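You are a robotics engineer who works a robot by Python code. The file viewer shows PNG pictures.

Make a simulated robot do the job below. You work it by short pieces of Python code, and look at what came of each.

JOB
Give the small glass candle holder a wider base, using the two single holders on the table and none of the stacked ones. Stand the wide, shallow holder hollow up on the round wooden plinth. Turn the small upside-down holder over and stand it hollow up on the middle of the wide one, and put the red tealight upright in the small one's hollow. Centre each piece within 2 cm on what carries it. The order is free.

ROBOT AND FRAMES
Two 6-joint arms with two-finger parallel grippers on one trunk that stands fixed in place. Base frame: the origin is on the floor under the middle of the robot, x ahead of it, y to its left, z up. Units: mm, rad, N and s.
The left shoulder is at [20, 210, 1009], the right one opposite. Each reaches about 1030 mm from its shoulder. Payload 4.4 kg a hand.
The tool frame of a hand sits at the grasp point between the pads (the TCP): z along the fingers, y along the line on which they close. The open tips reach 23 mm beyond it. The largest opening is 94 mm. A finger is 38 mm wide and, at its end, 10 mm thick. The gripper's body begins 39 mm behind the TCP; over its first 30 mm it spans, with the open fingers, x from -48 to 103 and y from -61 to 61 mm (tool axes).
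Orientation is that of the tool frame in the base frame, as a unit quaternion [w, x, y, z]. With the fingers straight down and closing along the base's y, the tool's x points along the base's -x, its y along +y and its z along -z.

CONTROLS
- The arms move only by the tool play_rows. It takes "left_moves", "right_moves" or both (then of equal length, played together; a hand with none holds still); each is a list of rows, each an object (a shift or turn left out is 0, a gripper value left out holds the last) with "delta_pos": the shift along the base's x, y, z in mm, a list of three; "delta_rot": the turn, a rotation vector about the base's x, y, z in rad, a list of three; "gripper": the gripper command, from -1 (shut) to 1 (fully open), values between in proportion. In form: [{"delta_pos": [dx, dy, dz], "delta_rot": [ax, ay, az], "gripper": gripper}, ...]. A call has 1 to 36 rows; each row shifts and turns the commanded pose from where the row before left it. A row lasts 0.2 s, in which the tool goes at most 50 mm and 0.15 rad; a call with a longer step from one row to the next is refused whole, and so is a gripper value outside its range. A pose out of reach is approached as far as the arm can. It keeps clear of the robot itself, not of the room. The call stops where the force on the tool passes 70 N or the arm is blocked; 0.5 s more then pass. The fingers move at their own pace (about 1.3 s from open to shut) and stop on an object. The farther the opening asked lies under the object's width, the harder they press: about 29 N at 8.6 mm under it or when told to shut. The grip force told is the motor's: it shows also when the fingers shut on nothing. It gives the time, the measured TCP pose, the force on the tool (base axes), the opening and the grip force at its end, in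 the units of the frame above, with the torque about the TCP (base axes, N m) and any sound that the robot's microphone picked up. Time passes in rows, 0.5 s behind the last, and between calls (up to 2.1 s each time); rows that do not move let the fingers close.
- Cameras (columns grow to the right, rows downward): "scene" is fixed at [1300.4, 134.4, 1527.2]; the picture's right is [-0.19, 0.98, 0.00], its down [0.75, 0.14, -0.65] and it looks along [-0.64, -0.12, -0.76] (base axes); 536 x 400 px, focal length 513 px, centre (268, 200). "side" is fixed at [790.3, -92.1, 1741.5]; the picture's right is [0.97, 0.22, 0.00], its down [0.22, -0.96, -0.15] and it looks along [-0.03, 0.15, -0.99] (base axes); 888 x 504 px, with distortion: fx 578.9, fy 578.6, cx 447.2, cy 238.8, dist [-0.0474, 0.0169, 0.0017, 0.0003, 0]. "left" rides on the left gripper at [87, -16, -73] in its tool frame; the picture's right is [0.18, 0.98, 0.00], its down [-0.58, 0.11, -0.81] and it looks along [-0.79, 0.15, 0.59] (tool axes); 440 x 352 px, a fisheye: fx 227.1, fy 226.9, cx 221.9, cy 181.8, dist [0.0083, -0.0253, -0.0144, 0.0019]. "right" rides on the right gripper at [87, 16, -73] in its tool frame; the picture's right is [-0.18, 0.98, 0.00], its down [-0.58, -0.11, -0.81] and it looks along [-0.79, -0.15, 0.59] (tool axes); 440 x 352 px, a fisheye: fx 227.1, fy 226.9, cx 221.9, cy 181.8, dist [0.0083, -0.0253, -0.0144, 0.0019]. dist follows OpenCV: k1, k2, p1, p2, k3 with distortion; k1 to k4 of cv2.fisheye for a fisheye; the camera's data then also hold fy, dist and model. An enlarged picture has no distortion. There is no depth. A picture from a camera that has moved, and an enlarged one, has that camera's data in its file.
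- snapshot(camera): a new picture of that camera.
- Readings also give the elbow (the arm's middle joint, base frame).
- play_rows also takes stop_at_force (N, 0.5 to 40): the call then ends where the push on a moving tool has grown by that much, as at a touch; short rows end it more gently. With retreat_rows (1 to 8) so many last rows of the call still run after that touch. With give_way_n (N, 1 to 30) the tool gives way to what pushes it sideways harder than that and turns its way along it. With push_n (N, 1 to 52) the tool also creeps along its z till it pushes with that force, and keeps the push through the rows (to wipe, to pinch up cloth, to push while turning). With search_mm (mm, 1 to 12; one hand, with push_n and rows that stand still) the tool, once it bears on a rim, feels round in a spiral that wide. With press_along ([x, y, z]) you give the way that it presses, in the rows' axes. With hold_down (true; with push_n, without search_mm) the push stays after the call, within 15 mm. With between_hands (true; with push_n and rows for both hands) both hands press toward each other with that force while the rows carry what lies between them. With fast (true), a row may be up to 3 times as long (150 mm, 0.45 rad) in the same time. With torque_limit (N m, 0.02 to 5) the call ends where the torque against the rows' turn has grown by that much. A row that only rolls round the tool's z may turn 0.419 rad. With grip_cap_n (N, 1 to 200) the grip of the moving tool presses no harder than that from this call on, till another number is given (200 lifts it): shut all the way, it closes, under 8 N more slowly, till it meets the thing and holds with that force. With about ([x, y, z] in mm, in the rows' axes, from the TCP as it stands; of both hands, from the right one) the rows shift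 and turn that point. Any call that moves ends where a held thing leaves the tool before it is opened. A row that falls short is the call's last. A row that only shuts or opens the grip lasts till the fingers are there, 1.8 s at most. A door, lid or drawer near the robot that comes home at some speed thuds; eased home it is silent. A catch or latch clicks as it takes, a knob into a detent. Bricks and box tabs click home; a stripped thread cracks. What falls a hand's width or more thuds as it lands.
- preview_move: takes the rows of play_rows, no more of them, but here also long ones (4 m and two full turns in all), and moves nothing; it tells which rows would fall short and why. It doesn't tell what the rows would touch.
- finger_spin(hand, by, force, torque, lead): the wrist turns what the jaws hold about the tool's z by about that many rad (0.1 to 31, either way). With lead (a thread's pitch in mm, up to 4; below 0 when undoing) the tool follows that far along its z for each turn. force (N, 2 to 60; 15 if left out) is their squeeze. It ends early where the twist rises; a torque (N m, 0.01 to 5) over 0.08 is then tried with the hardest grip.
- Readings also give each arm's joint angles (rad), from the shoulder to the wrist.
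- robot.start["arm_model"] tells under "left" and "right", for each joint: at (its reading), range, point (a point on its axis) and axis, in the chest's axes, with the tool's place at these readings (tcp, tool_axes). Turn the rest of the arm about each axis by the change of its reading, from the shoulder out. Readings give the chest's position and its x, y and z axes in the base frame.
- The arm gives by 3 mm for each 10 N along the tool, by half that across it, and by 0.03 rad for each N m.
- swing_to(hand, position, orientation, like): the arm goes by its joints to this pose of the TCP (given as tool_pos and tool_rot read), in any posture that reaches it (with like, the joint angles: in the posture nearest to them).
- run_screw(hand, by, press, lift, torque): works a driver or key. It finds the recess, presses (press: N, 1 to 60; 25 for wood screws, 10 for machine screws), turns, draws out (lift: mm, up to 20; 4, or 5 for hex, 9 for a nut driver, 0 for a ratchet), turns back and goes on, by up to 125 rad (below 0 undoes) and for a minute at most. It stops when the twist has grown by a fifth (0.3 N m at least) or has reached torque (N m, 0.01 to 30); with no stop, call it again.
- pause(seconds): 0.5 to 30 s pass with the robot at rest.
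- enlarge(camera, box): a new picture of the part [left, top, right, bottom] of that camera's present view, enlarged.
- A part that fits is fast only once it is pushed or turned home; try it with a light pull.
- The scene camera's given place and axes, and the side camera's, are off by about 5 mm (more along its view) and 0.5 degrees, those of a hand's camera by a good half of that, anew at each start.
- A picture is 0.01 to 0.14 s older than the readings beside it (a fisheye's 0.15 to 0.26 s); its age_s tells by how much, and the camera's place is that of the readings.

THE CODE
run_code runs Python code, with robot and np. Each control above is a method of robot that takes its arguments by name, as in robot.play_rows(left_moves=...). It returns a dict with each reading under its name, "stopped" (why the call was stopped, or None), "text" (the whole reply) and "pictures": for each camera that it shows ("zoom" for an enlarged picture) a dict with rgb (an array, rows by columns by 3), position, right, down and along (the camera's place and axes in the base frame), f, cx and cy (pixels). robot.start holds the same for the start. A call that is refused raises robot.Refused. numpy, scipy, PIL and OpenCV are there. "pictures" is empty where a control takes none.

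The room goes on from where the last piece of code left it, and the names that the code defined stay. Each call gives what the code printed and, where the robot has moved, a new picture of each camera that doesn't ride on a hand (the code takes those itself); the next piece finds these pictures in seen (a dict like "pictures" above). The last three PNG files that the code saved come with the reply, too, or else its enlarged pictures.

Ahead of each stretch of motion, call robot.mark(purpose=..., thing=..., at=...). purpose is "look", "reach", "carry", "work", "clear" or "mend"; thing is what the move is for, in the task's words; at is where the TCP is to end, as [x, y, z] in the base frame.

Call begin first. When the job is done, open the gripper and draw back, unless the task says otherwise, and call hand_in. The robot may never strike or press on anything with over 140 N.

Request:
begin()

```text
The code runs in /workdir/runs/start0.
clock: 0.0
left_tool_pos: [560.5, 298.0, 1048.7]
left_tool_rot: [0.0, 0.0, 1.0, 0.0]
left_force: [0.5, 0.0, -0.4]
left_torque: [0.01, -0.01, 0.0]
left_gripper_width: 94.0
left_grasp_force: 0.0
left_joint angles: [-0.101, 0.375, 0.0, 1.899, -0.433, 0.951, 0.37]
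left_elbow: [228.3, 333.7, 1408.9]
right_tool_pos: [617.5, -329.5, 1043.0]
right_tool_rot: [0.0, 0.0, 1.0, 0.001]
right_force: [-0.6, 0.2, -0.6]
right_torque: [0.01, 0.0, -0.03]
right_gripper_width: 93.9
right_grasp_force: 0.1
right_joint angles: [-0.04, 0.482, 0.0, 1.703, -0.415, 1.012, 0.272]
right_elbow: [274.3, -339.6, 1383.6]
chest position: [1.1, -0.0, 1008.4]
chest axes: [[1.0, 0.0, 0.0], [0.0, 1.0, 0.0], [0.0, 0.0, 1.0]]
at 0 s; pictures: scene, side
```

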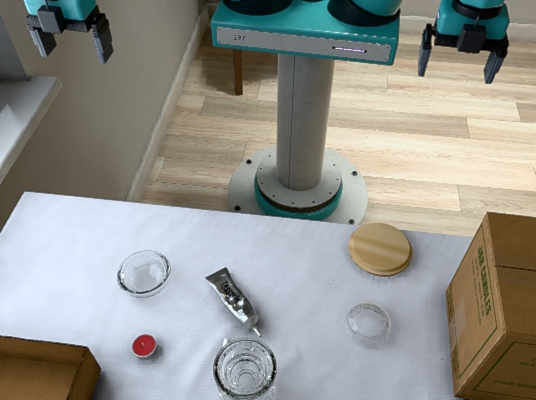

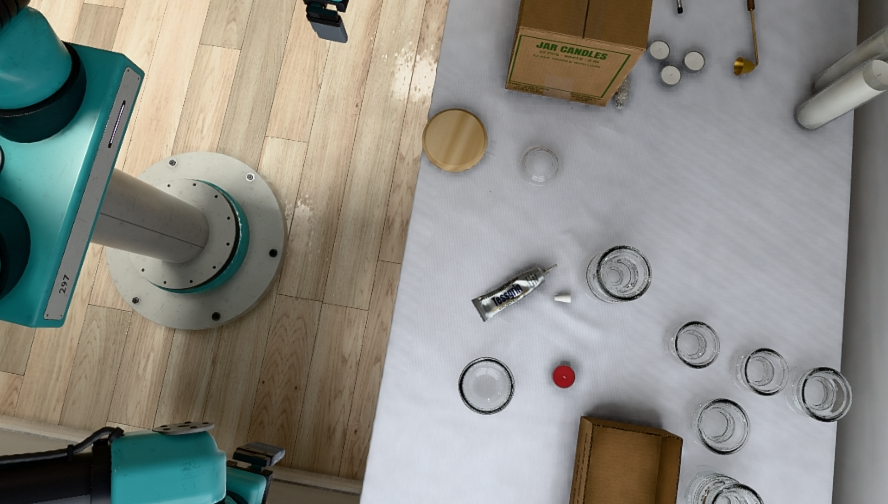

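```python
from PIL import Image
import json
print(robot.start.keys())
print(robot.start['arm_model'])
for k,v in robot.start['pictures'].items(): print(k,{a:b for a,b in v.items() if a!='rgb'})
Z={}
def zoom(cam,box,name):
    r=robot.enlarge(camera=cam,box=box)
    p=r['pictures']['zoom']; Z[name]=p
    Image.fromarray(np.asarray(p['rgb'],dtype=np.uint8)).save(name+'.png')
    print(name,p['rgb'].shape,{a:b for a,b in p.items() if a!='rgb'})
    return p
zoom('scene',[325,270,415,360],'sc_small')
zoom('scene',[100,230,190,320],'sc_wide')
zoom('side',[500,125,580,205],'si_small')
```

```text
dict_keys(['stopped', 'text', 'clock', 'left_tool_pos', 'left_tool_rot', 'left_force', 'left_torque', 'left_gripper_width', 'left_grasp_force', 'left_joint angles', 'left_elbow', 'right_tool_pos', 'right_tool_rot', 'right_force', 'right_torque', 'right_gripper_width', 'right_grasp_force', 'right_joint angles', 'right_elbow', 'chest position', 'chest axes', 'pictures', 'arm_model'])
{'left': {'at': [-0.10158, 0.3749, 0.0, 1.89857, -0.43232, 0.95068, 0.36949], 'range': [[-2.25147, 2.25147], [-1.46608, 2.05949], [0.0, 0.0], [0.03491, 2.56563], [-2.86234, 2.86234], [-2.00713, 2.00713], [-3.00197, 3.00197]], 'point': [[20.0, 148.4, -167.7], [20.0, 209.6, 0.0], [71.1, 249.5, 124.4], [228.3, 333.7, 401.9], [344.7, 307.1, 363.4], [561.4, 298.8, 217.1], [561.4, 298.8, 147.1]], 'axis': [[0.0, 0.3429, 0.9394], [0.1013, 0.9345, -0.3411], [0.0, 0.0, 0.0], [0.1013, 0.9345, -0.3411], [-0.7591, 0.2943, 0.5807], [0.3614, 0.9324, 0.0], [-0.0006, 0.0003, 1.0]], 'slides': [False, False, False, False, False, False, False], 'tcp': [561.5, 298.8, 40.1], 'tool_axes': [[-1.0, 0.0004, -0.0006], [0.0004, 1.0, -0.0003], [0.0006, -0.0003, -1.0]]}, 'right': {'at': [-0.04032, 0.48119, 0.0, 1.70362, -0.41591, 1.01229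, 0.27262], 'range': [[-2.25147, 2.25147], [-1.46608, 2.05949], [0.0, 0.0], [0.03491, 2.56563], [-2.86234, 2.86234], [-2.00713, 2.00713], [-3.00197, 3.00197]], 'point': [[20.0, -148.4, -167.7], [20.0, -209.6, 0.0], [84.9, -249.8, 117.7], [272.5, -335.7, 375.1], [393.0, -319.2, 344.1], [617.7, -329.7, 210.6], [617.7, -329.7, 140.6]], 'axis': [[0.0, 0.3429, -0.9394], [-0.0403, 0.9386, 0.3426], [0.0, 0.0, 0.0], [-0.0403, 0.9386, 0.3426], [0.8168, 0.2285, -0.5298], [-0.2694, 0.963, 0.0], [0.0, 0.0, -1.0]], 'slides': [False, False, False, False, False, False, False], 'tcp': [617.7, -329.7, 33.6], 'tool_axes': [[-1.0, -0.0001, 0.0], [-0.0001, 1.0, 0.0], [0.0, 0.0, -1.0]]}}
scene {'position': array([1300.4,  134.4, 1527.2]), 'right': array([-0.1886,  0.9821,  0.    ]), 'down': array([ 0.7461,  0.1433, -0.6502]), 'along': array([-0.6385, -0.1226, -0.7598]), 'f': 513.0, 'cx': 268.0, 'cy': 200.0, 'age_s': 0.059}
right {'position': array([ 529.7, -312.7, 1115.2]), 'right': array([ 1.829e-01,  9.831e-01, -4.000e-04]), 'down': array([ 0.5817, -0.108 ,  0.8062]), 'along': array([ 0.7925, -0.1477, -0.5917]), 'f': 227.1, 'cx': 221.9, 'cy': 181.8, 'fy': 226.9, 'dist': array([ 0.0083, -0.0253, -0.0144,  0.0019]), 'model': 'fisheye', 'age_s': 0.177}
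left {'position': array([ 475. ,  283.1, 1120.7]), 'right': array([-1.842e-01,  9.829e-01,  7.000e-04]), 'down': array([0.5815, 0.1083, 0.8063]), 'along': array([ 0.7924,  0.149 , -0.5915]), 'f': 227.1, 'cx': 221.9, 'cy': 181.8, 'fy': 226.9, 'dist': array([ 0.0083, -0.0253, -0.0144,  0.0019]), 'model': 'fisheye', 'age_s': 0.208}
side {'position': array([ 790.3,  -92.1, 1741.5]), 'right': array([0.9749, 0.2228, 0.    ]), 'down': array([ 0.2202, -0.9633, -0.1536]), 'along': array([-0.0342,  0.1498, -0.9881]), 'f': 578.9, 'cx': 447.2, 'cy': 238.8, 'fy': 578.6, 'dist': array([-0.0474,  0.0169,  0.0017,  0.0003,  0.    ]), 'model': 'radial', 'age_s': 0.065}
sc_small (400, 536, 3) {'position': array([1300.4,  134.4, 1527.2]), 'right': array([-0.1886,  0.9821,  0.    ]), 'down': array([ 0.7461,  0.1433, -0.6502]), 'along': array([-0.6385, -0.1226, -0.7598]), 'f': 2279.9, 'cx': -185.3, 'cy': -311.1, 'age_s': 0.059}
sc_wide (400, 536, 3) {'position': array([1300.4,  134.4, 1527.2]), 'right': array([-0.1886,  0.9821,  0.    ]), 'down': array([ 0.7461,  0.1433, -0.6502]), 'along': array([-0.6385, -0.1226, -0.7598]), 'f': 2279.9, 'cx': 814.7, 'cy': -133.3, 'age_s': 0.059}
si_small (505, 888, 3) {'position': array([ 790.3,  -92.1, 1741.5]), 'right': array([0.9749, 0.2228, 0.    ]), 'down': array([ 0.2202, -0.9633, -0.1536]), 'along': array([-0.0342,  0.1498, -0.9881]), 'f': 3623.5, 'cx': -138.9, 'cy': 716.5, 'age_s': 0.065}
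at 0 s; pictures: sc_small.png, sc_wide.png, si_small.png
```

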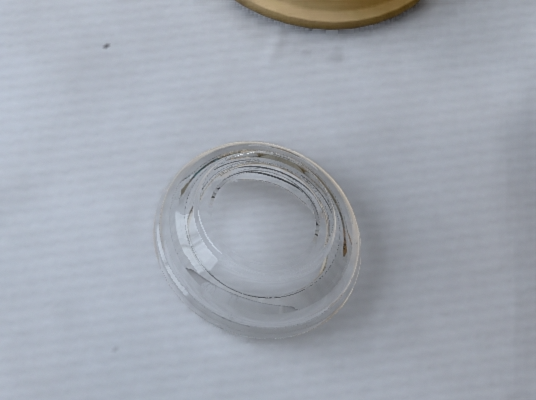

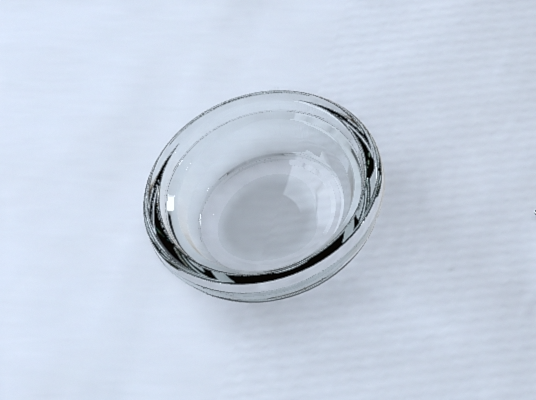

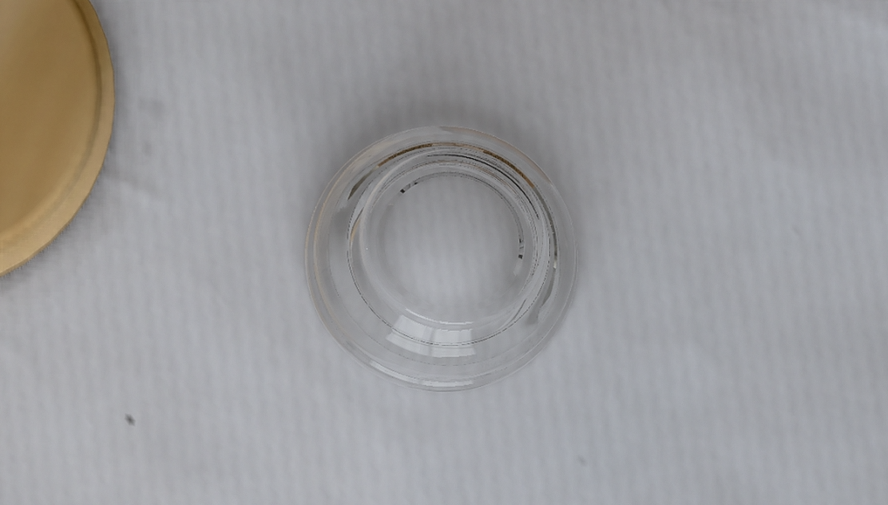

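```python
zoom('side',[445,345,525,425],'si_wide')
zoom('side',[415,100,495,180],'si_plinth')
zoom('scene',[335,205,425,295],'sc_plinth')
```

```text
si_wide (505, 888, 3) {'position': array([ 790.3,  -92.1, 1741.5]), 'right': array([0.9749, 0.2228, 0.    ]), 'down': array([ 0.2202, -0.9633, -0.1536]), 'along': array([-0.0342,  0.1498, -0.9881]), 'f': 3623.5, 'cx': 206.5, 'cy': -665.8, 'age_s': 0.065}
si_plinth (505, 888, 3) {'position': array([ 790.3,  -92.1, 1741.5]), 'right': array([0.9749, 0.2228, 0.    ]), 'down': array([ 0.2202, -0.9633, -0.1536]), 'along': array([-0.0342,  0.1498, -0.9881]), 'f': 3627.4, 'cx': 394.8, 'cy': 873.6, 'age_s': 0.065}
sc_plinth (400, 536, 3) {'position': array([1300.4,  134.4, 1527.2]), 'right': array([-0.1886,  0.9821,  0.    ]), 'down': array([ 0.7461,  0.1433, -0.6502]), 'along': array([-0.6385, -0.1226, -0.7598]), 'f': 2279.9, 'cx': -229.8, 'cy': -22.2, 'age_s': 0.059}
at 0 s; pictures: si_wide.png, si_plinth.png, sc_plinth.png
```

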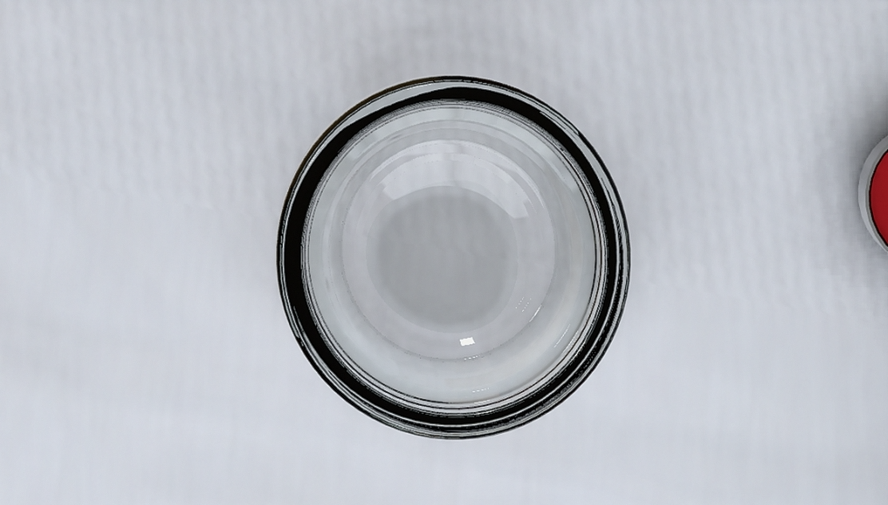

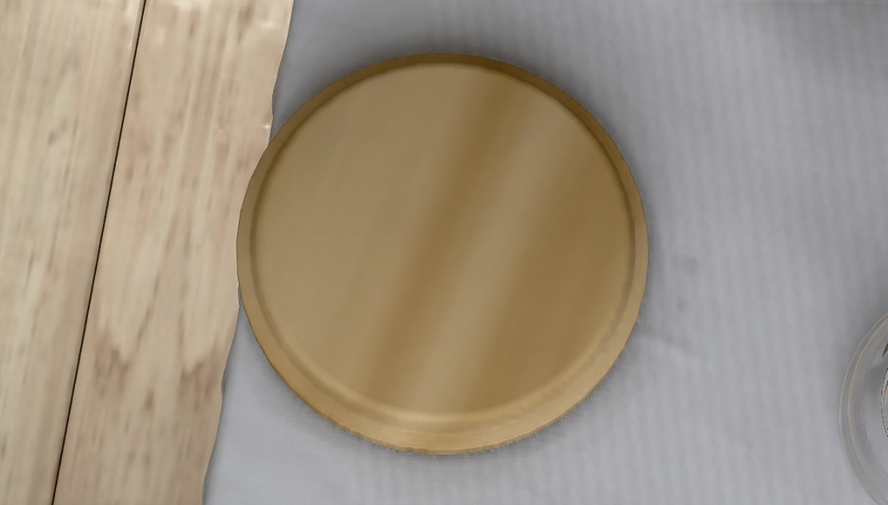

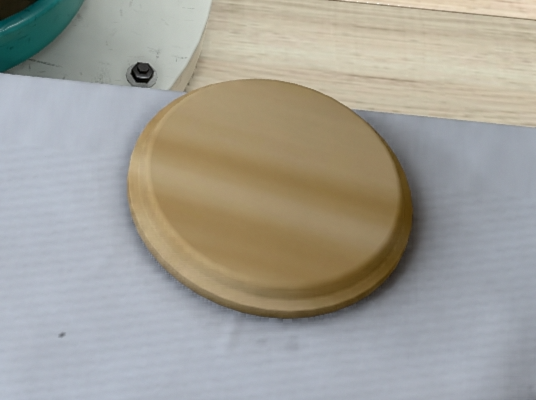

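```python
zoom('side',[533,346,593,406],'si_tea')
zoom('scene',[115,317,175,377],'sc_tea')
def snap(cam,name):
    r=robot.snapshot(camera=cam); p=r['pictures'][cam]; Z[name]=p
    return p
a=snap('left','l0'); b=snap('right','r0')
Image.fromarray(np.hstack([a['rgb'],b['rgb']]).astype(np.uint8)).resize((1760,704)).save('hands.png')
```

```text
si_tea (505, 888, 3) {'position': array([ 790.3,  -92.1, 1741.5]), 'right': array([0.9749, 0.2228, 0.    ]), 'down': array([ 0.2202, -0.9633, -0.1536]), 'along': array([-0.0342,  0.1498, -0.9881]), 'f': 4812.4, 'cx': -522.3, 'cy': -892.8, 'age_s': 0.065}
sc_tea (400, 536, 3) {'position': array([1300.4,  134.4, 1527.2]), 'right': array([-0.1886,  0.9821,  0.    ]), 'down': array([ 0.7461,  0.1433, -0.6502]), 'along': array([-0.6385, -0.1226, -0.7598]), 'f': 3419.8, 'cx': 1088.0, 'cy': -780.0, 'age_s': 0.059}
at 0 s; pictures: si_tea.png, sc_tea.png, hands.png
```

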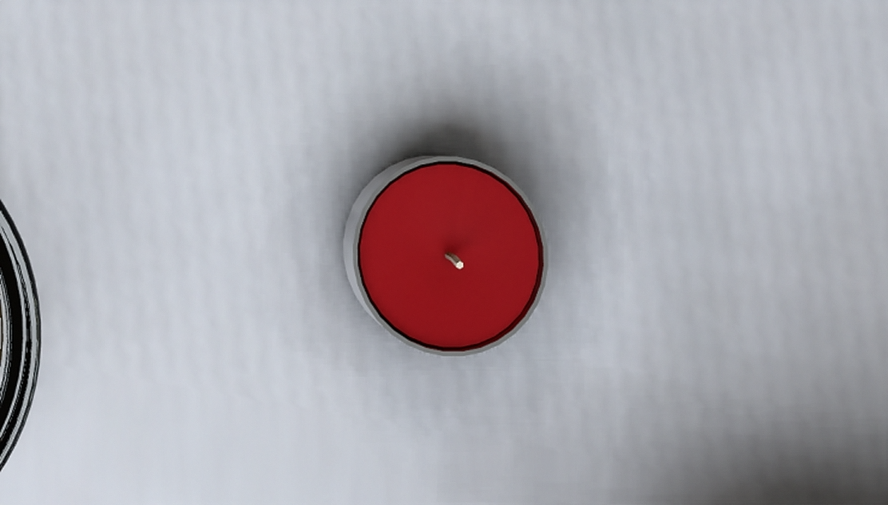

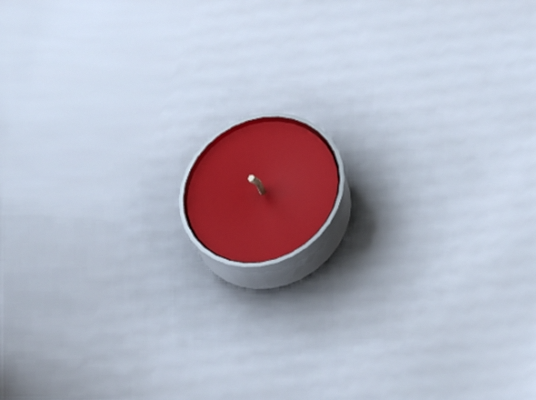

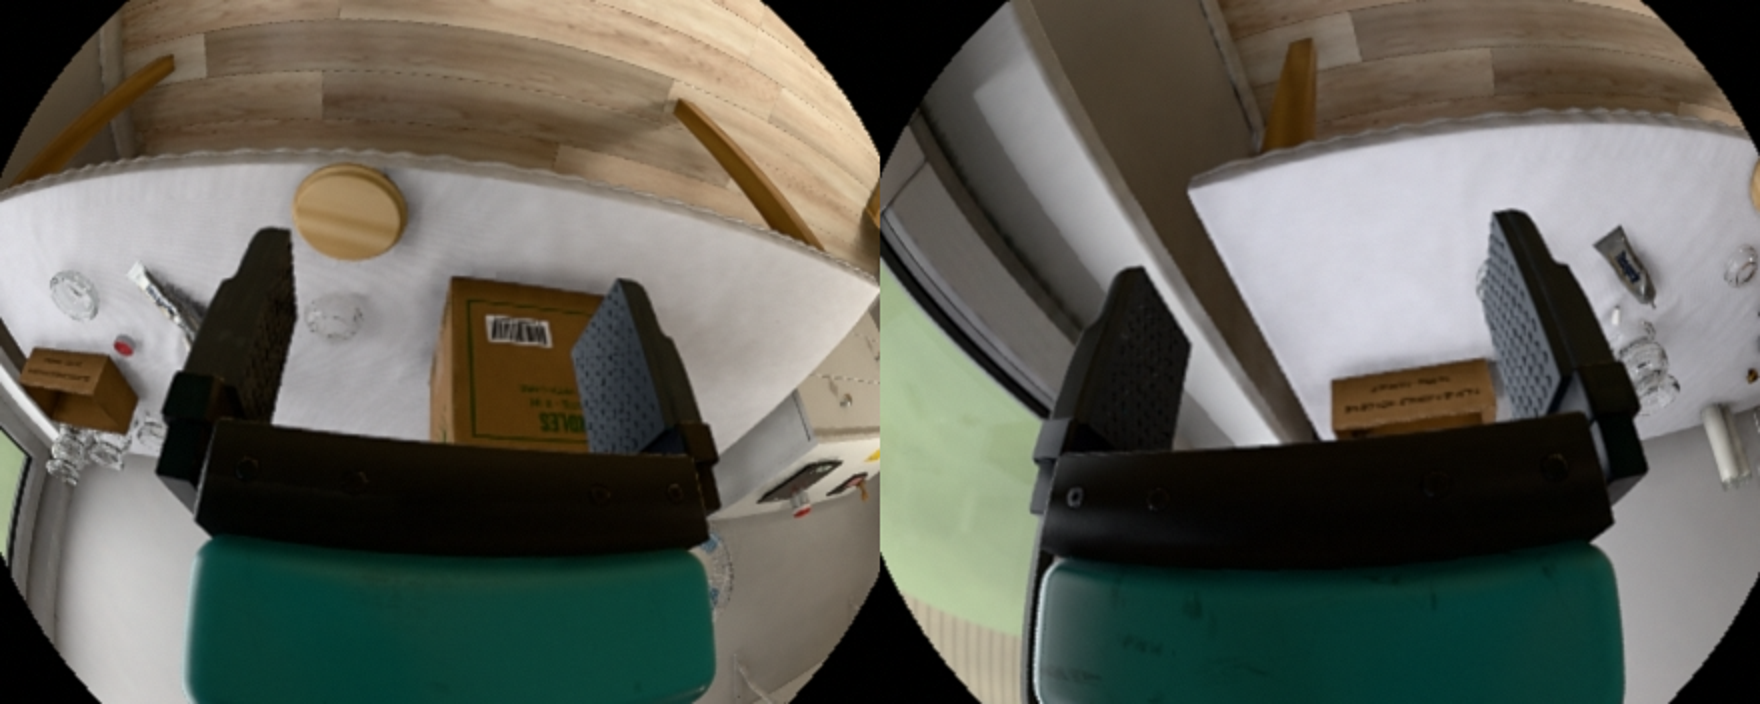

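```python
import cv2
def ray(p,u,v):
    if 'model' in p and p.get('dist') is not None:
        K=np.array([[p['f'],0,p['cx']],[0,p['fy'],p['cy']],[0,0,1]])
        pt=np.array([[[u,v]]],float)
        if p['model']=='fisheye': q=cv2.fisheye.undistortPoints(pt,K,np.array(p['dist']))[0,0]
        else: q=cv2.undistortPoints(pt,K,np.array(p['dist']))[0,0]
    else: q=np.array([(u-p['cx'])/p['f'],(v-p['cy'])/p['f']])
    d=q[0]*p['right']+q[1]*p['down']+p['along']
    return np.array(p['position']),d/np.linalg.norm(d)
def proj(p,X):
    X=np.atleast_2d(X)-p['position']
    c=np.stack([X@p['right'],X@p['down'],X@p['along']],1)
    if 'model' in p and p.get('dist') is not None:
        K=np.array([[p['f'],0,p['cx']],[0,p['fy'],p['cy']],[0,0,1]])
        if p['model']=='fisheye': return cv2.fisheye.projectPoints(c[:,None,:],np.zeros(3),np.zeros(3),K,np.array(p['dist']))[0][:,0]
        return cv2.projectPoints(c,np.zeros(3),np.zeros(3),K,np.array(p['dist']))[0][:,0]
    return np.stack([c[:,0]/c[:,2]*p['f']+p['cx'],c[:,1]/c[:,2]*p['f']+p['cy']],1)
def tri(*obs):
    A=np.zeros((3,3));b=np.zeros(3);rs=[]
    for n,u,v in obs:
        o,d=ray(Z[n],u,v);M=np.eye(3)-np.outer(d,d);A+=M;b+=M@o;rs.append((o,M))
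    X=np.linalg.solve(A,b)
    return X.round(1),[round(float(np.linalg.norm(M@(X-o))),1) for o,M in rs]
def onz(n,u,v,z):
    o,d=ray(Z[n],u,v);return (o+d*(z-o[2])/d[2]).round(1)
Z['sc0']=robot.start['pictures']['scene'];Z['si0']=robot.start['pictures']['side']
print('wick',tri(('si_tea',459,264),('sc_tea',251,178)))
print('tea top',tri(('si_tea',451,256),('sc_tea',262,190)))
print('speck',tri(('si_small',130,419),('sc_small',106,46)))
print('plinth top',tri(('si_plinth',443,240),('sc_plinth',274,180)))
print('wide rim',tri(('si_wide',454,258),('sc_wide',263,187)))
print('small',tri(('si_small',441,258),('sc_small',258,241)))
zoom('left',[137,128,197,188],'l_small')
zoom('left',[135,70,215,150],'l_plinth')
zoom('left',[10,120,90,200],'l_wide')
```

```text
wick (array([ 994.8, -125. ,  774.6]), [1.6, 1.6])
tea top (array([ 994.3, -123.9,  767.7]), [1.7, 1.7])
speck (array([810.5, 156.8, 753.5]), [0.4, 0.4])
plinth top (array([729.7, 233.7, 767.1]), [0.4, 0.4])
wide rim (array([ 872.4, -166. ,  779.7]), [1.8, 1.8])
small (array([885.6, 220.5, 757.5]), [0.4, 0.4])
l_small (440, 440, 3) {'position': array([ 475. ,  283.1, 1120.7]), 'right': array([-1.842e-01,  9.829e-01,  7.000e-04]), 'down': array([0.5815, 0.1083, 0.8063]), 'along': array([ 0.7924,  0.149 , -0.5915]), 'f': 1517.9, 'cx': 607.0, 'cy': 390.6, 'age_s': 0.208}
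l_plinth (440, 440, 3) {'position': array([ 475. ,  283.1, 1120.7]), 'right': array([-1.842e-01,  9.829e-01,  7.000e-04]), 'down': array([0.5815, 0.1083, 0.8063]), 'along': array([ 0.7924,  0.149 , -0.5915]), 'f': 1027.3, 'cx': 462.8, 'cy': 584.4, 'age_s': 0.208}
l_wide (440, 440, 3) {'position': array([ 475. ,  283.1, 1120.7]), 'right': array([-1.842e-01,  9.829e-01,  7.000e-04]), 'down': array([0.5815, 0.1083, 0.8063]), 'along': array([ 0.7924,  0.149 , -0.5915]), 'f': 522.6, 'cx': 784.1, 'cy': 302.5, 'age_s': 0.208}
at 0 s; pictures: l_small.png, l_plinth.png, l_wide.png
```

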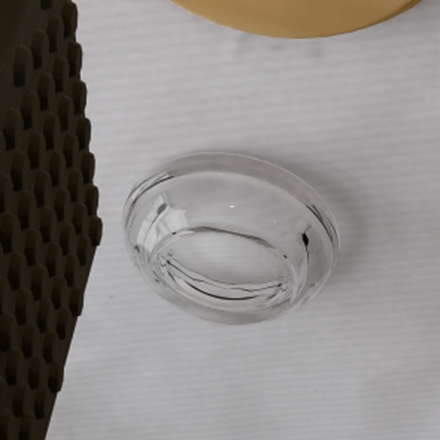

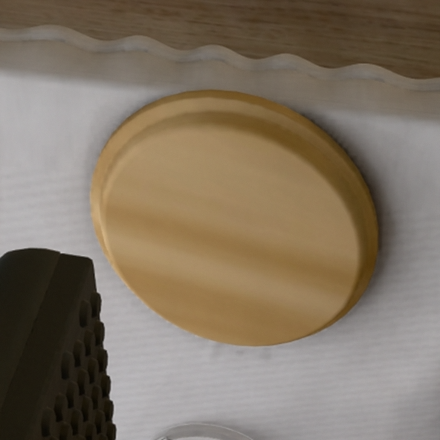

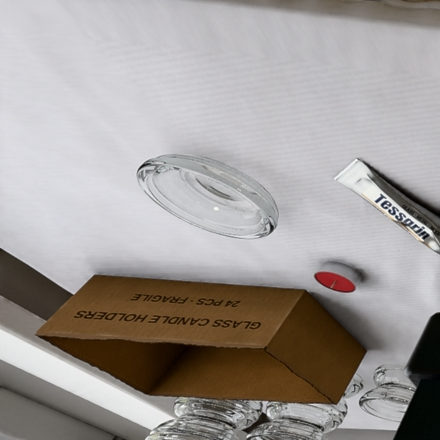

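```python
from scipy.optimize import least_squares
def circ(c,r,z,n=180):
    t=np.linspace(0,2*np.pi,n,endpoint=False);return np.stack([c[0]+r*np.cos(t),c[1]+r*np.sin(t),np.full(n,z)],1)
def fitc(n,pts,z):
    P=np.array([onz(n,u,v,z)[:2] for u,v in pts])
    s=least_squares(lambda q:np.linalg.norm(P-q[:2],axis=1)-q[2],[*P.mean(0),30]);return s.x.round(1),np.abs(s.fun).max().round(2)
for z in (770,775,780):
    print('wide',z,fitc('si_wide',[(277,258),(631,258),(452,76),(454,439)],z),fitc('sc_wide',[(144,212),(382,175),(280,90),(200,116),(350,112)],z))
for z in (753,757,761):
    print('small',z,fitc('si_small',[(305,258),(578,258),(441,126),(441,391)],z),fitc('sc_small',[(155,230),(361,250),(250,142),(268,340)],z),fitc('l_small',[(123,220),(341,243),(212,152),(290,173),(150,170)],z))
for n in ['l_small','sc_small','si_small']:
    im=Z[n]['rgb'].astype(np.uint8)
    if n=='si_small': im=im[90:430,270:610]
    if n=='sc_small': im=im[110:370,130:390]
    if n=='l_small': im=im[110:370,100:360]
    g=im.astype(float);g=np.clip((g-g.mean())*2.2+140,0,255).astype(np.uint8)
    Image.fromarray(g).resize((1040,1040),Image.BICUBIC).save(n+'_b.png')
```

```text
wide 770 (array([ 873.9, -167.8,   46.2]), np.float64(0.05)) (array([ 866.4, -167.8,   45.8]), np.float64(0.29))
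wide 775 (array([ 873.5, -167.4,   45.9]), np.float64(0.02)) (array([ 869.2, -165.8,   45.5]), np.float64(0.36))
wide 780 (array([ 873.1, -167.1,   45.7]), np.float64(0.03)) (array([ 872.1, -163.8,   45.2]), np.float64(0.32))
small 753 (array([886.3, 221.7,  38.5]), np.float64(0.03)) (array([881.7, 221.2,  39. ]), np.float64(1.1)) (array([896.5, 226.4,  38.3]), np.float64(0.59))
small 757 (array([885.9, 220.4,  38.4]), np.float64(0.06)) (array([883.9, 220.7,  38.7]), np.float64(1.12)) (array([891.9, 227. ,  37.8]), np.float64(0.56))
small 761 (array([885.5, 219.1,  38.2]), np.float64(0.05)) (array([886.1, 220.3,  38.6]), np.float64(1.09)) (array([887.4, 227.6,  37.4]), np.float64(0.58))
at 0 s; pictures: l_small_b.png, sc_small_b.png, si_small_b.png
```

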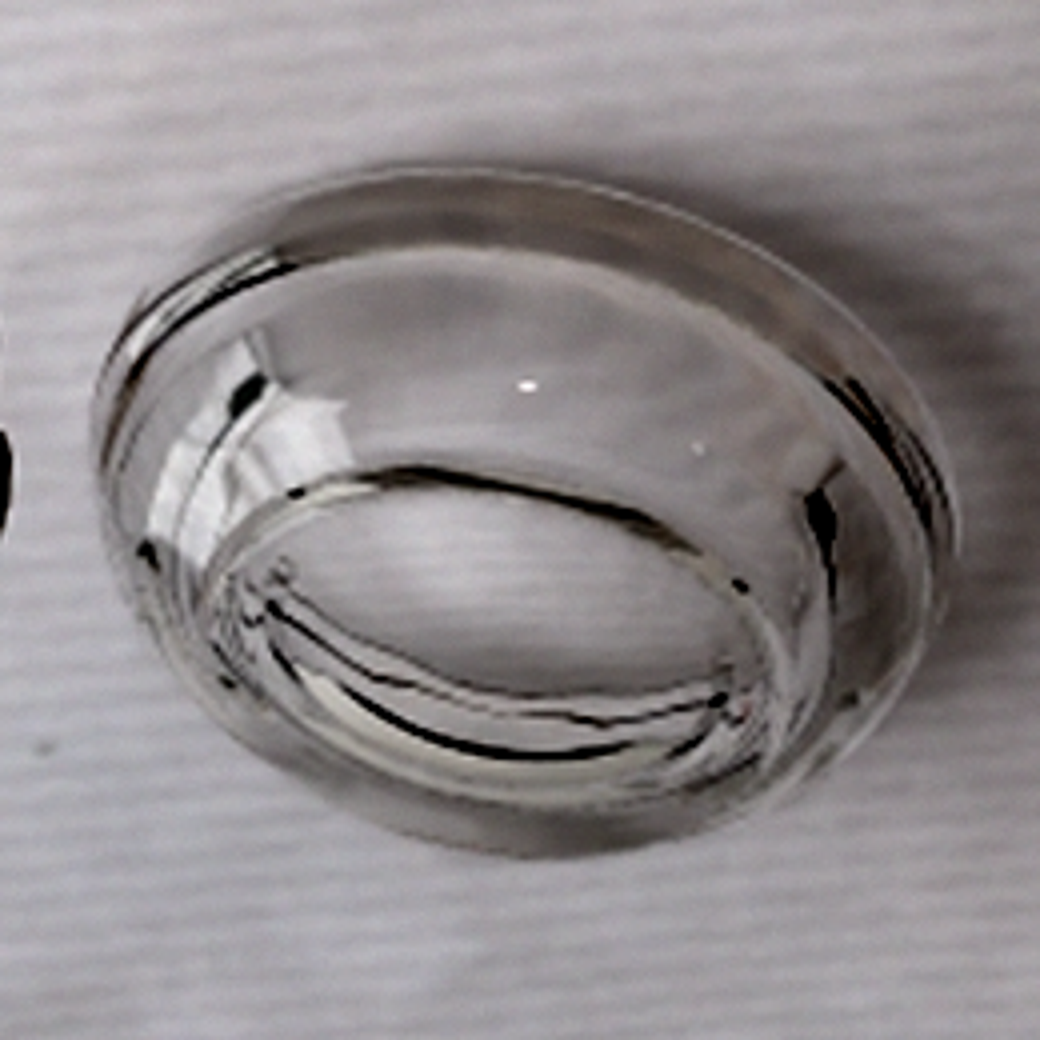

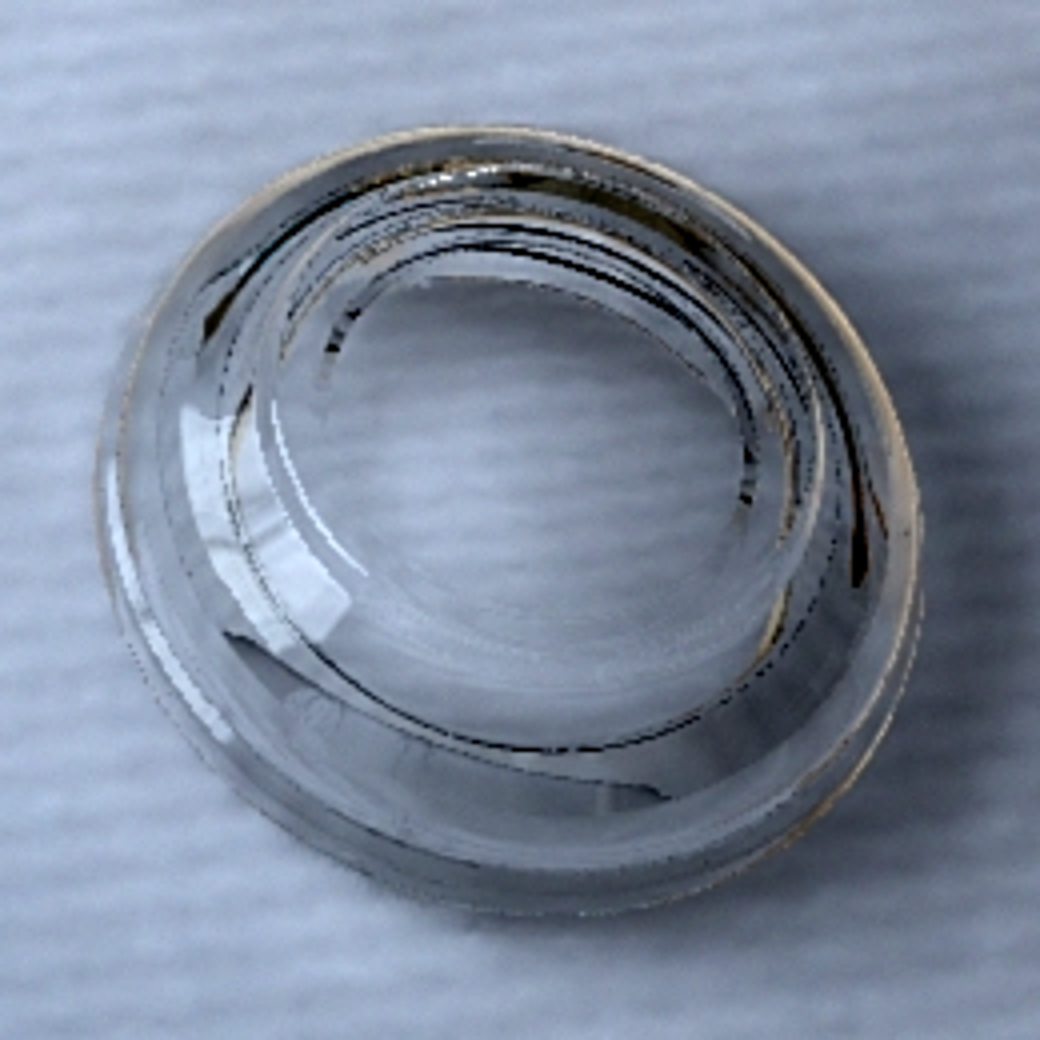

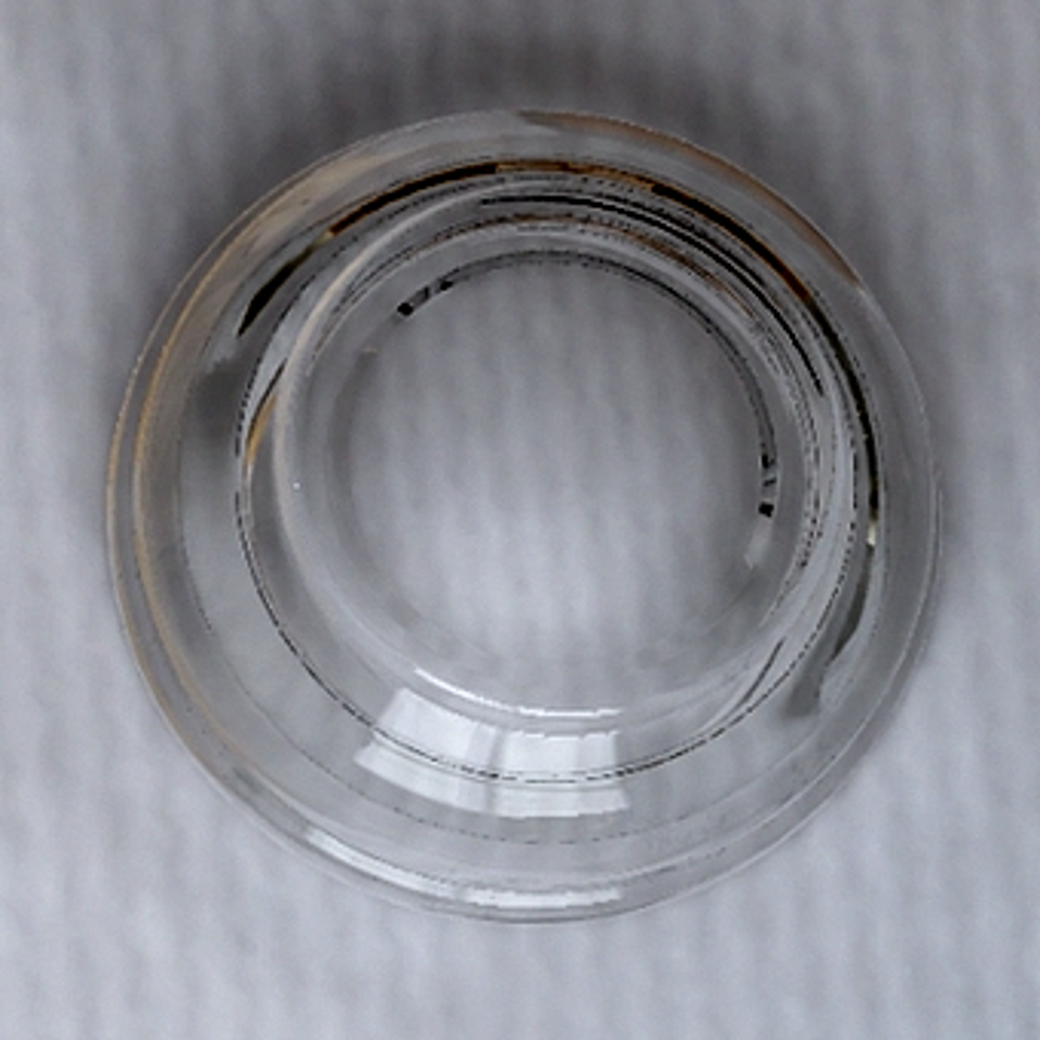

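```python
print('small base',tri(('si_small',453,237),('sc_small',266,217.5)),tri(('si_small',453,237),('sc_small',266,217.5),('l_small',222.5,270)))
print('speck3',tri(('si_small',130,419),('sc_small',106,46),('l_plinth',0,0)) if 0 else proj(Z['l0'],[810.5,156.8,753.5]))
zoom('side',[295,0,365,50],'si_lf')
zoom('side',[205,424,305,504],'si_rf')
zoom('scene',[405,0,525,95],'sc_lf')
```

```text
small base (array([885.9, 220.8, 776.5]), [0.2, 0.2]) (array([886.9, 222.6, 778.1]), [2.5, 1.8, 4.2])
speck3 [[136.72704983 129.39730462]]
si_lf (505, 888, 3) {'position': array([ 790.3,  -92.1, 1741.5]), 'right': array([0.9749, 0.2228, 0.    ]), 'down': array([ 0.2202, -0.9633, -0.1536]), 'along': array([-0.0342,  0.1498, -0.9881]), 'f': 5641.3, 'cx': 1598.5, 'cy': 2359.6, 'age_s': 0.065}
si_rf (505, 888, 3) {'position': array([ 790.3,  -92.1, 1741.5]), 'right': array([0.9749, 0.2228, 0.    ]), 'down': array([ 0.2202, -0.9633, -0.1536]), 'along': array([-0.0342,  0.1498, -0.9881]), 'f': 3536.2, 'cx': 1632.1, 'cy': -1138.1, 'age_s': 0.065}
sc_lf (400, 536, 3) {'position': array([1300.4,  134.4, 1527.2]), 'right': array([-0.1886,  0.9821,  0.    ]), 'down': array([ 0.7461,  0.1433, -0.6502]), 'along': array([-0.6385, -0.1226, -0.7598]), 'f': 2159.9, 'cx': -561.5, 'cy': 842.1, 'age_s': 0.059}
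at 0 s; pictures: si_lf.png, si_rf.png, sc_lf.png
```

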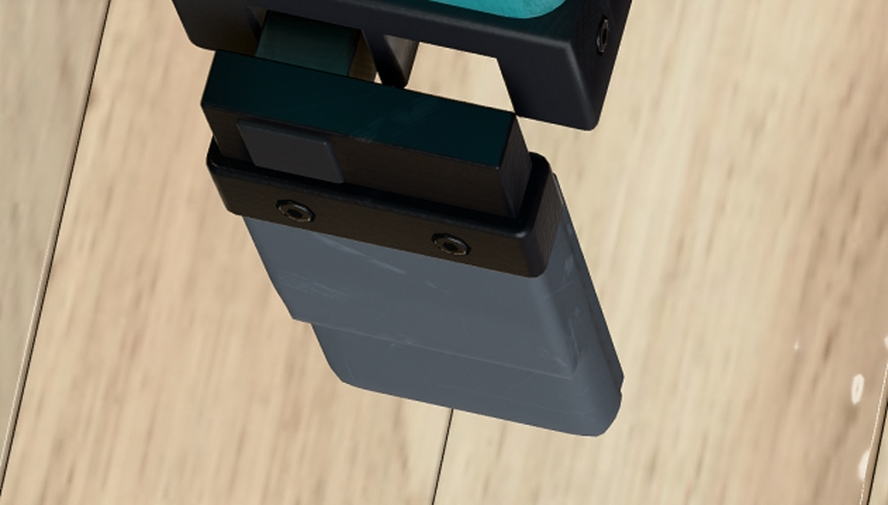

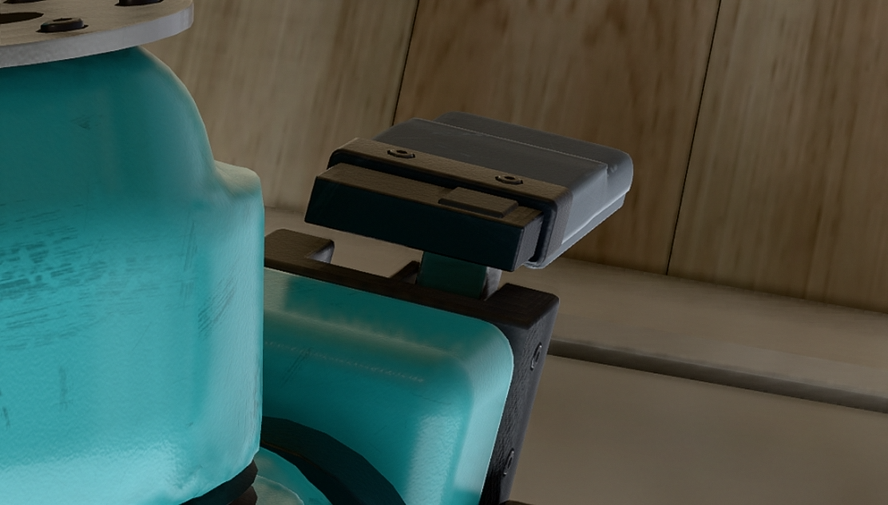

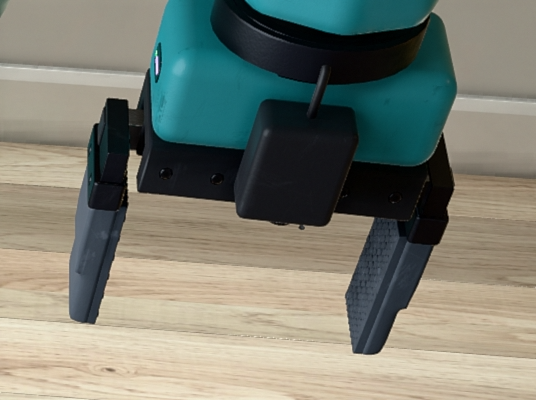

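```python
zoom('left',[260,120,380,240],'l_f1')
zoom('right',[60,115,180,235],'r_f1')
zoom('scene',[10,0,130,80],'sc_rf')
```

```text
l_f1 (440, 440, 3) {'position': array([ 475. ,  283.1, 1120.7]), 'right': array([-1.842e-01,  9.829e-01,  7.000e-04]), 'down': array([0.5815, 0.1083, 0.8063]), 'along': array([ 0.7924,  0.149 , -0.5915]), 'f': 627.1, 'cx': -106.2, 'cy': 226.5, 'age_s': 0.208}
r_f1 (440, 440, 3) {'position': array([ 529.7, -312.7, 1115.2]), 'right': array([ 1.829e-01,  9.831e-01, -4.000e-04]), 'down': array([ 0.5817, -0.108 ,  0.8062]), 'along': array([ 0.7925, -0.1477, -0.5917]), 'f': 609.7, 'cx': 553.7, 'cy': 244.6, 'age_s': 0.177}
sc_rf (400, 536, 3) {'position': array([1300.4,  134.4, 1527.2]), 'right': array([-0.1886,  0.9821,  0.    ]), 'down': array([ 0.7461,  0.1433, -0.6502]), 'along': array([-0.6385, -0.1226, -0.7598]), 'f': 2291.3, 'cx': 1152.4, 'cy': 893.3, 'age_s': 0.059}
at 0 s; pictures: l_f1.png, r_f1.png, sc_rf.png
```

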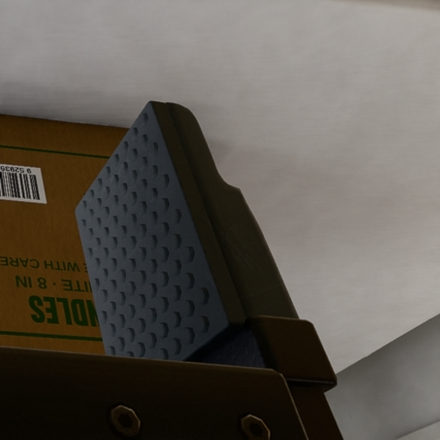

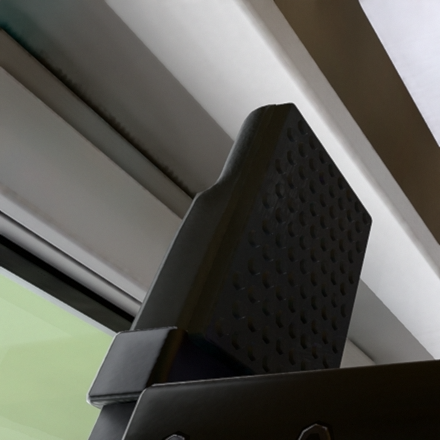

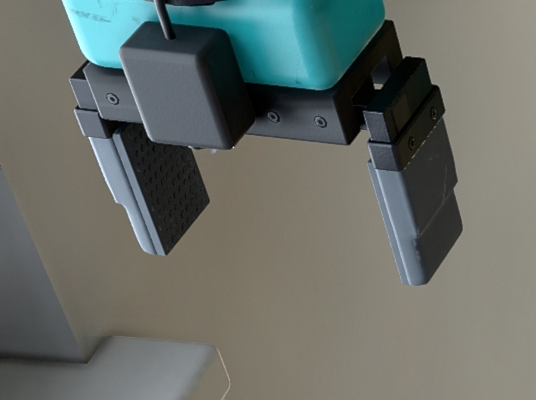

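```python
from scipy.spatial.transform import Rotation as Rot, Slerp
AM=robot.start['arm_model'];CH=np.array(robot.start['chest position'])
def Q2R(q): return Rot.from_quat([q[1],q[2],q[3],q[0]]).as_matrix()
def R2Q(R): q=Rot.from_matrix(R).as_quat();return [q[3],q[0],q[1],q[2]]
def rv(v): return Rot.from_rotvec(v).as_matrix()
def fk(h,q,pts=False):
    m=AM[h];R=np.eye(3);t=np.zeros(3);P=[]
    for i in range(7):
        a=np.array(m['axis'][i]);p=np.array(m['point'][i]);P.append(R@p+t+CH)
        if i==2: continue
        Ri=rv(a/np.linalg.norm(a)*(q[i]-m['at'][i]));t=R@(p-Ri@p)+t;R=R@Ri
    X=R@np.array(m['tcp'])+t+CH;RR=R@np.array(m['tool_axes']).T
    return (X,RR,np.array(P)) if pts else (X,RR)
ID=[0,1,3,4,5,6]
def ik(h,X,R,q0):
    rg=np.array(AM[h]['range'])[ID]
    def f(x):
        q=np.zeros(7);q[ID]=x;p,r=fk(h,q);return np.r_[p-X,200*Rot.from_matrix(r@R.T).as_rotvec()]
    s=least_squares(f,np.clip(np.array(q0)[ID],rg[:,0]+1e-4,rg[:,1]-1e-4),bounds=(rg[:,0],rg[:,1]))
    q=np.zeros(7);q[ID]=s.x;return q,float(np.linalg.norm(s.fun))
R0=np.diag([-1.,1,-1]);D=np.pi/180
def ori(tilt,az=0,roll=0): return rv([0,0,az*D])@rv([0,-tilt*D,0])@R0@rv([0,0,roll*D])
S=robot.start
def pose(h,s=None):
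    s=s or S;return np.array(s[h+'_tool_pos'],float),Q2R(s[h+'_tool_rot'])
for h,n in (('left','l_f1'),('right','r_f1')):
    p,R=pose(h);sy=1 if h=='left' else -1
    print(h,proj(Z[n],[p+R@np.array(c) for c in [(19,sy*47,23),(-19,sy*47,23),(19,sy*47,-23)]]).round(1), R.T@(Z[n]['position']-p))
print('jar box top near corner',tri(('sc0',487,212),('si0',519,30)),'top far',tri(('sc0',507,332),('si0',646,48)),'foot',onz('si0',505,89,752),onz('si0',605,106,752),onz('sc0',446,291,752))
print('open box',tri(('sc0',88,347),('si0',683,437)),tri(('sc0',88,347),('si0',581,416)))
print('stack',tri(('sc0',245,366),('si0',624,273)),'cap',onz('si0',563,298,756),'tube',onz('si0',478,310,755),onz('si0',555,265,760))
print('edge',onz('si0',410,220,752),onz('si0',375,420,752))
qr=S['right_joint angles'];ql=S['left_joint angles']
for t in (5,8,10,15): print('small',t,*[np.round(x,2) for x in ik('left',np.array([886,221,778]),ori(t),ql)])
for t in (10,15,20): print('wide',t,*[np.round(x,2) for x in ik('right',np.array([873,-166,782]),ori(t),qr)])
print('plinth',*[np.round(x,2) for x in ik('right',np.array([730,234,812]),ori(0),qr)])
for t in (45,50,55):
  for az in (-10,5,20): print('tea',t,az,*[np.round(x,2) for x in ik('right',np.array([990,-124,786]),ori(t,az),qr)])
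```

```text
left [[151.4  60.7]
 [ 69.5 187.9]
 [228.8 267. ]] [ 85.5 -14.9 -72. ]
right [[300.1  93. ]
 [379.  212.9]
 [225.3 291.6]] [ 87.8         16.94436626 -72.16625563]
jar box top near corner (array([796.1, 348.3, 968.7]), [2.2, 2.2]) top far (array([979.9, 357.9, 971.8]), [0.7, 0.7]) foot [796.8 349.1 752. ] [979.7 358.4 752. ] [794.1 350.2 752. ]
open box (array([1101.3, -136.3,  981.6]), [25.1, 25.1]) (array([1026.9, -182.3,  811.9]), [5.8, 5.8])
stack (array([1034.7,   51. ,  862.6]), [1.2, 1.2]) cap [970.7   1.9 756. ] tube [834.2 -49.9 755. ] [945.7  53.6 760. ]
edge [685.6  75.8 752. ] [ 707.1 -264.8  752. ]
small 5 [-0.04  1.54  0.    0.27 -0.37  1.27  0.13] 2.24
small 8 [-0.04  1.43  0.    0.52 -0.4   1.09  0.19] 0.0
small 10 [-0.04  1.39  0.    0.62 -0.42  1.    0.22] 0.0
small 15 [-0.04  1.32  0.    0.8  -0.49  0.82  0.29] 0.0
wide 10 [-0.11  1.34  0.    0.77 -0.46  0.93  0.33] 0.0
wide 15 [-0.1   1.29  0.    0.92 -0.54  0.77  0.42] 0.0
wide 20 [-0.1   1.25  0.    1.05 -0.66  0.62  0.54] 0.0
plinth [-0.61  1.54  0.    0.58 -0.3   1.24  0.74] 0.0
tea 45 -10 [-0.12  1.62  0.    0.38 -0.99  0.55  0.87] 3.46
tea 45 5 [-0.11  1.61  0.    0.33 -0.6   0.49  0.31] 2.29
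tea 45 20 [-0.09  1.61  0.    0.23 -0.15  0.56 -0.29] 10.02
tea 50 -10 [-0.09  1.53  0.    0.63 -1.43  0.43  1.3 ] 0.0
tea 50 5 [-0.07  1.49  0.    0.69 -1.2   0.23  0.91] 0.0
tea 50 20 [ 0.09  1.56  0.    0.4  -2.86 -0.39  2.33] 5.1
tea 55 -10 [-0.05  1.5   0.    0.73 -1.83  0.4   1.69] 0.0
tea 55 5 [ 0.01  1.46  0.    0.78 -2.05  0.14  1.71] 0.0
tea 55 20 [ 0.07  1.5   0.    0.62 -2.44 -0.19  1.92] 0.0
at 0 s; pictures: none, as the robot has not moved
```

```python
def zq(cam,box,name):
    p=robot.enlarge(camera=cam,box=box)['pictures']['zoom'];Z[name]=p;return p
def show(names,out,gam=1.0,scale=1,grid=True):
    ims=[]
    for n in names:
        im=(255*(Z[n]['rgb']/255.)**gam).astype(np.uint8)
        im=cv2.resize(im,None,fx=scale,fy=scale,interpolation=cv2.INTER_CUBIC);ims.append(im)
    Image.fromarray(np.hstack(ims)).save(out)
zq('left',[100,105,200,205],'lA');zq('left',[255,115,345,205],'lB')
zq('right',[98,110,188,200],'rA');zq('right',[265,90,355,180],'rB')
show(['lA','lB'],'a.png',0.6,2);show(['rA','rB'],'b.png',0.6,2)
for h,ns in (('left',('lA','lB')),('right',('rA','rB'))):
    p,R=pose(h)
    for n,sy in zip(ns,(-1,1)): print(n,(2*proj(Z[n],[p+R@np.array(c) for c in [(19,sy*47,23),(-19,sy*47,23)]])).round(0).tolist())
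```

```text
lA [[338.0, 9.0], [409.0, 433.0]]
lB [[486.0, 159.0], [245.0, 533.0]]
rA [[395.0, 239.0], [632.0, 598.0]]
rB [[347.0, 230.0], [285.0, 642.0]]
at 0 s; pictures: a.png, b.png
```

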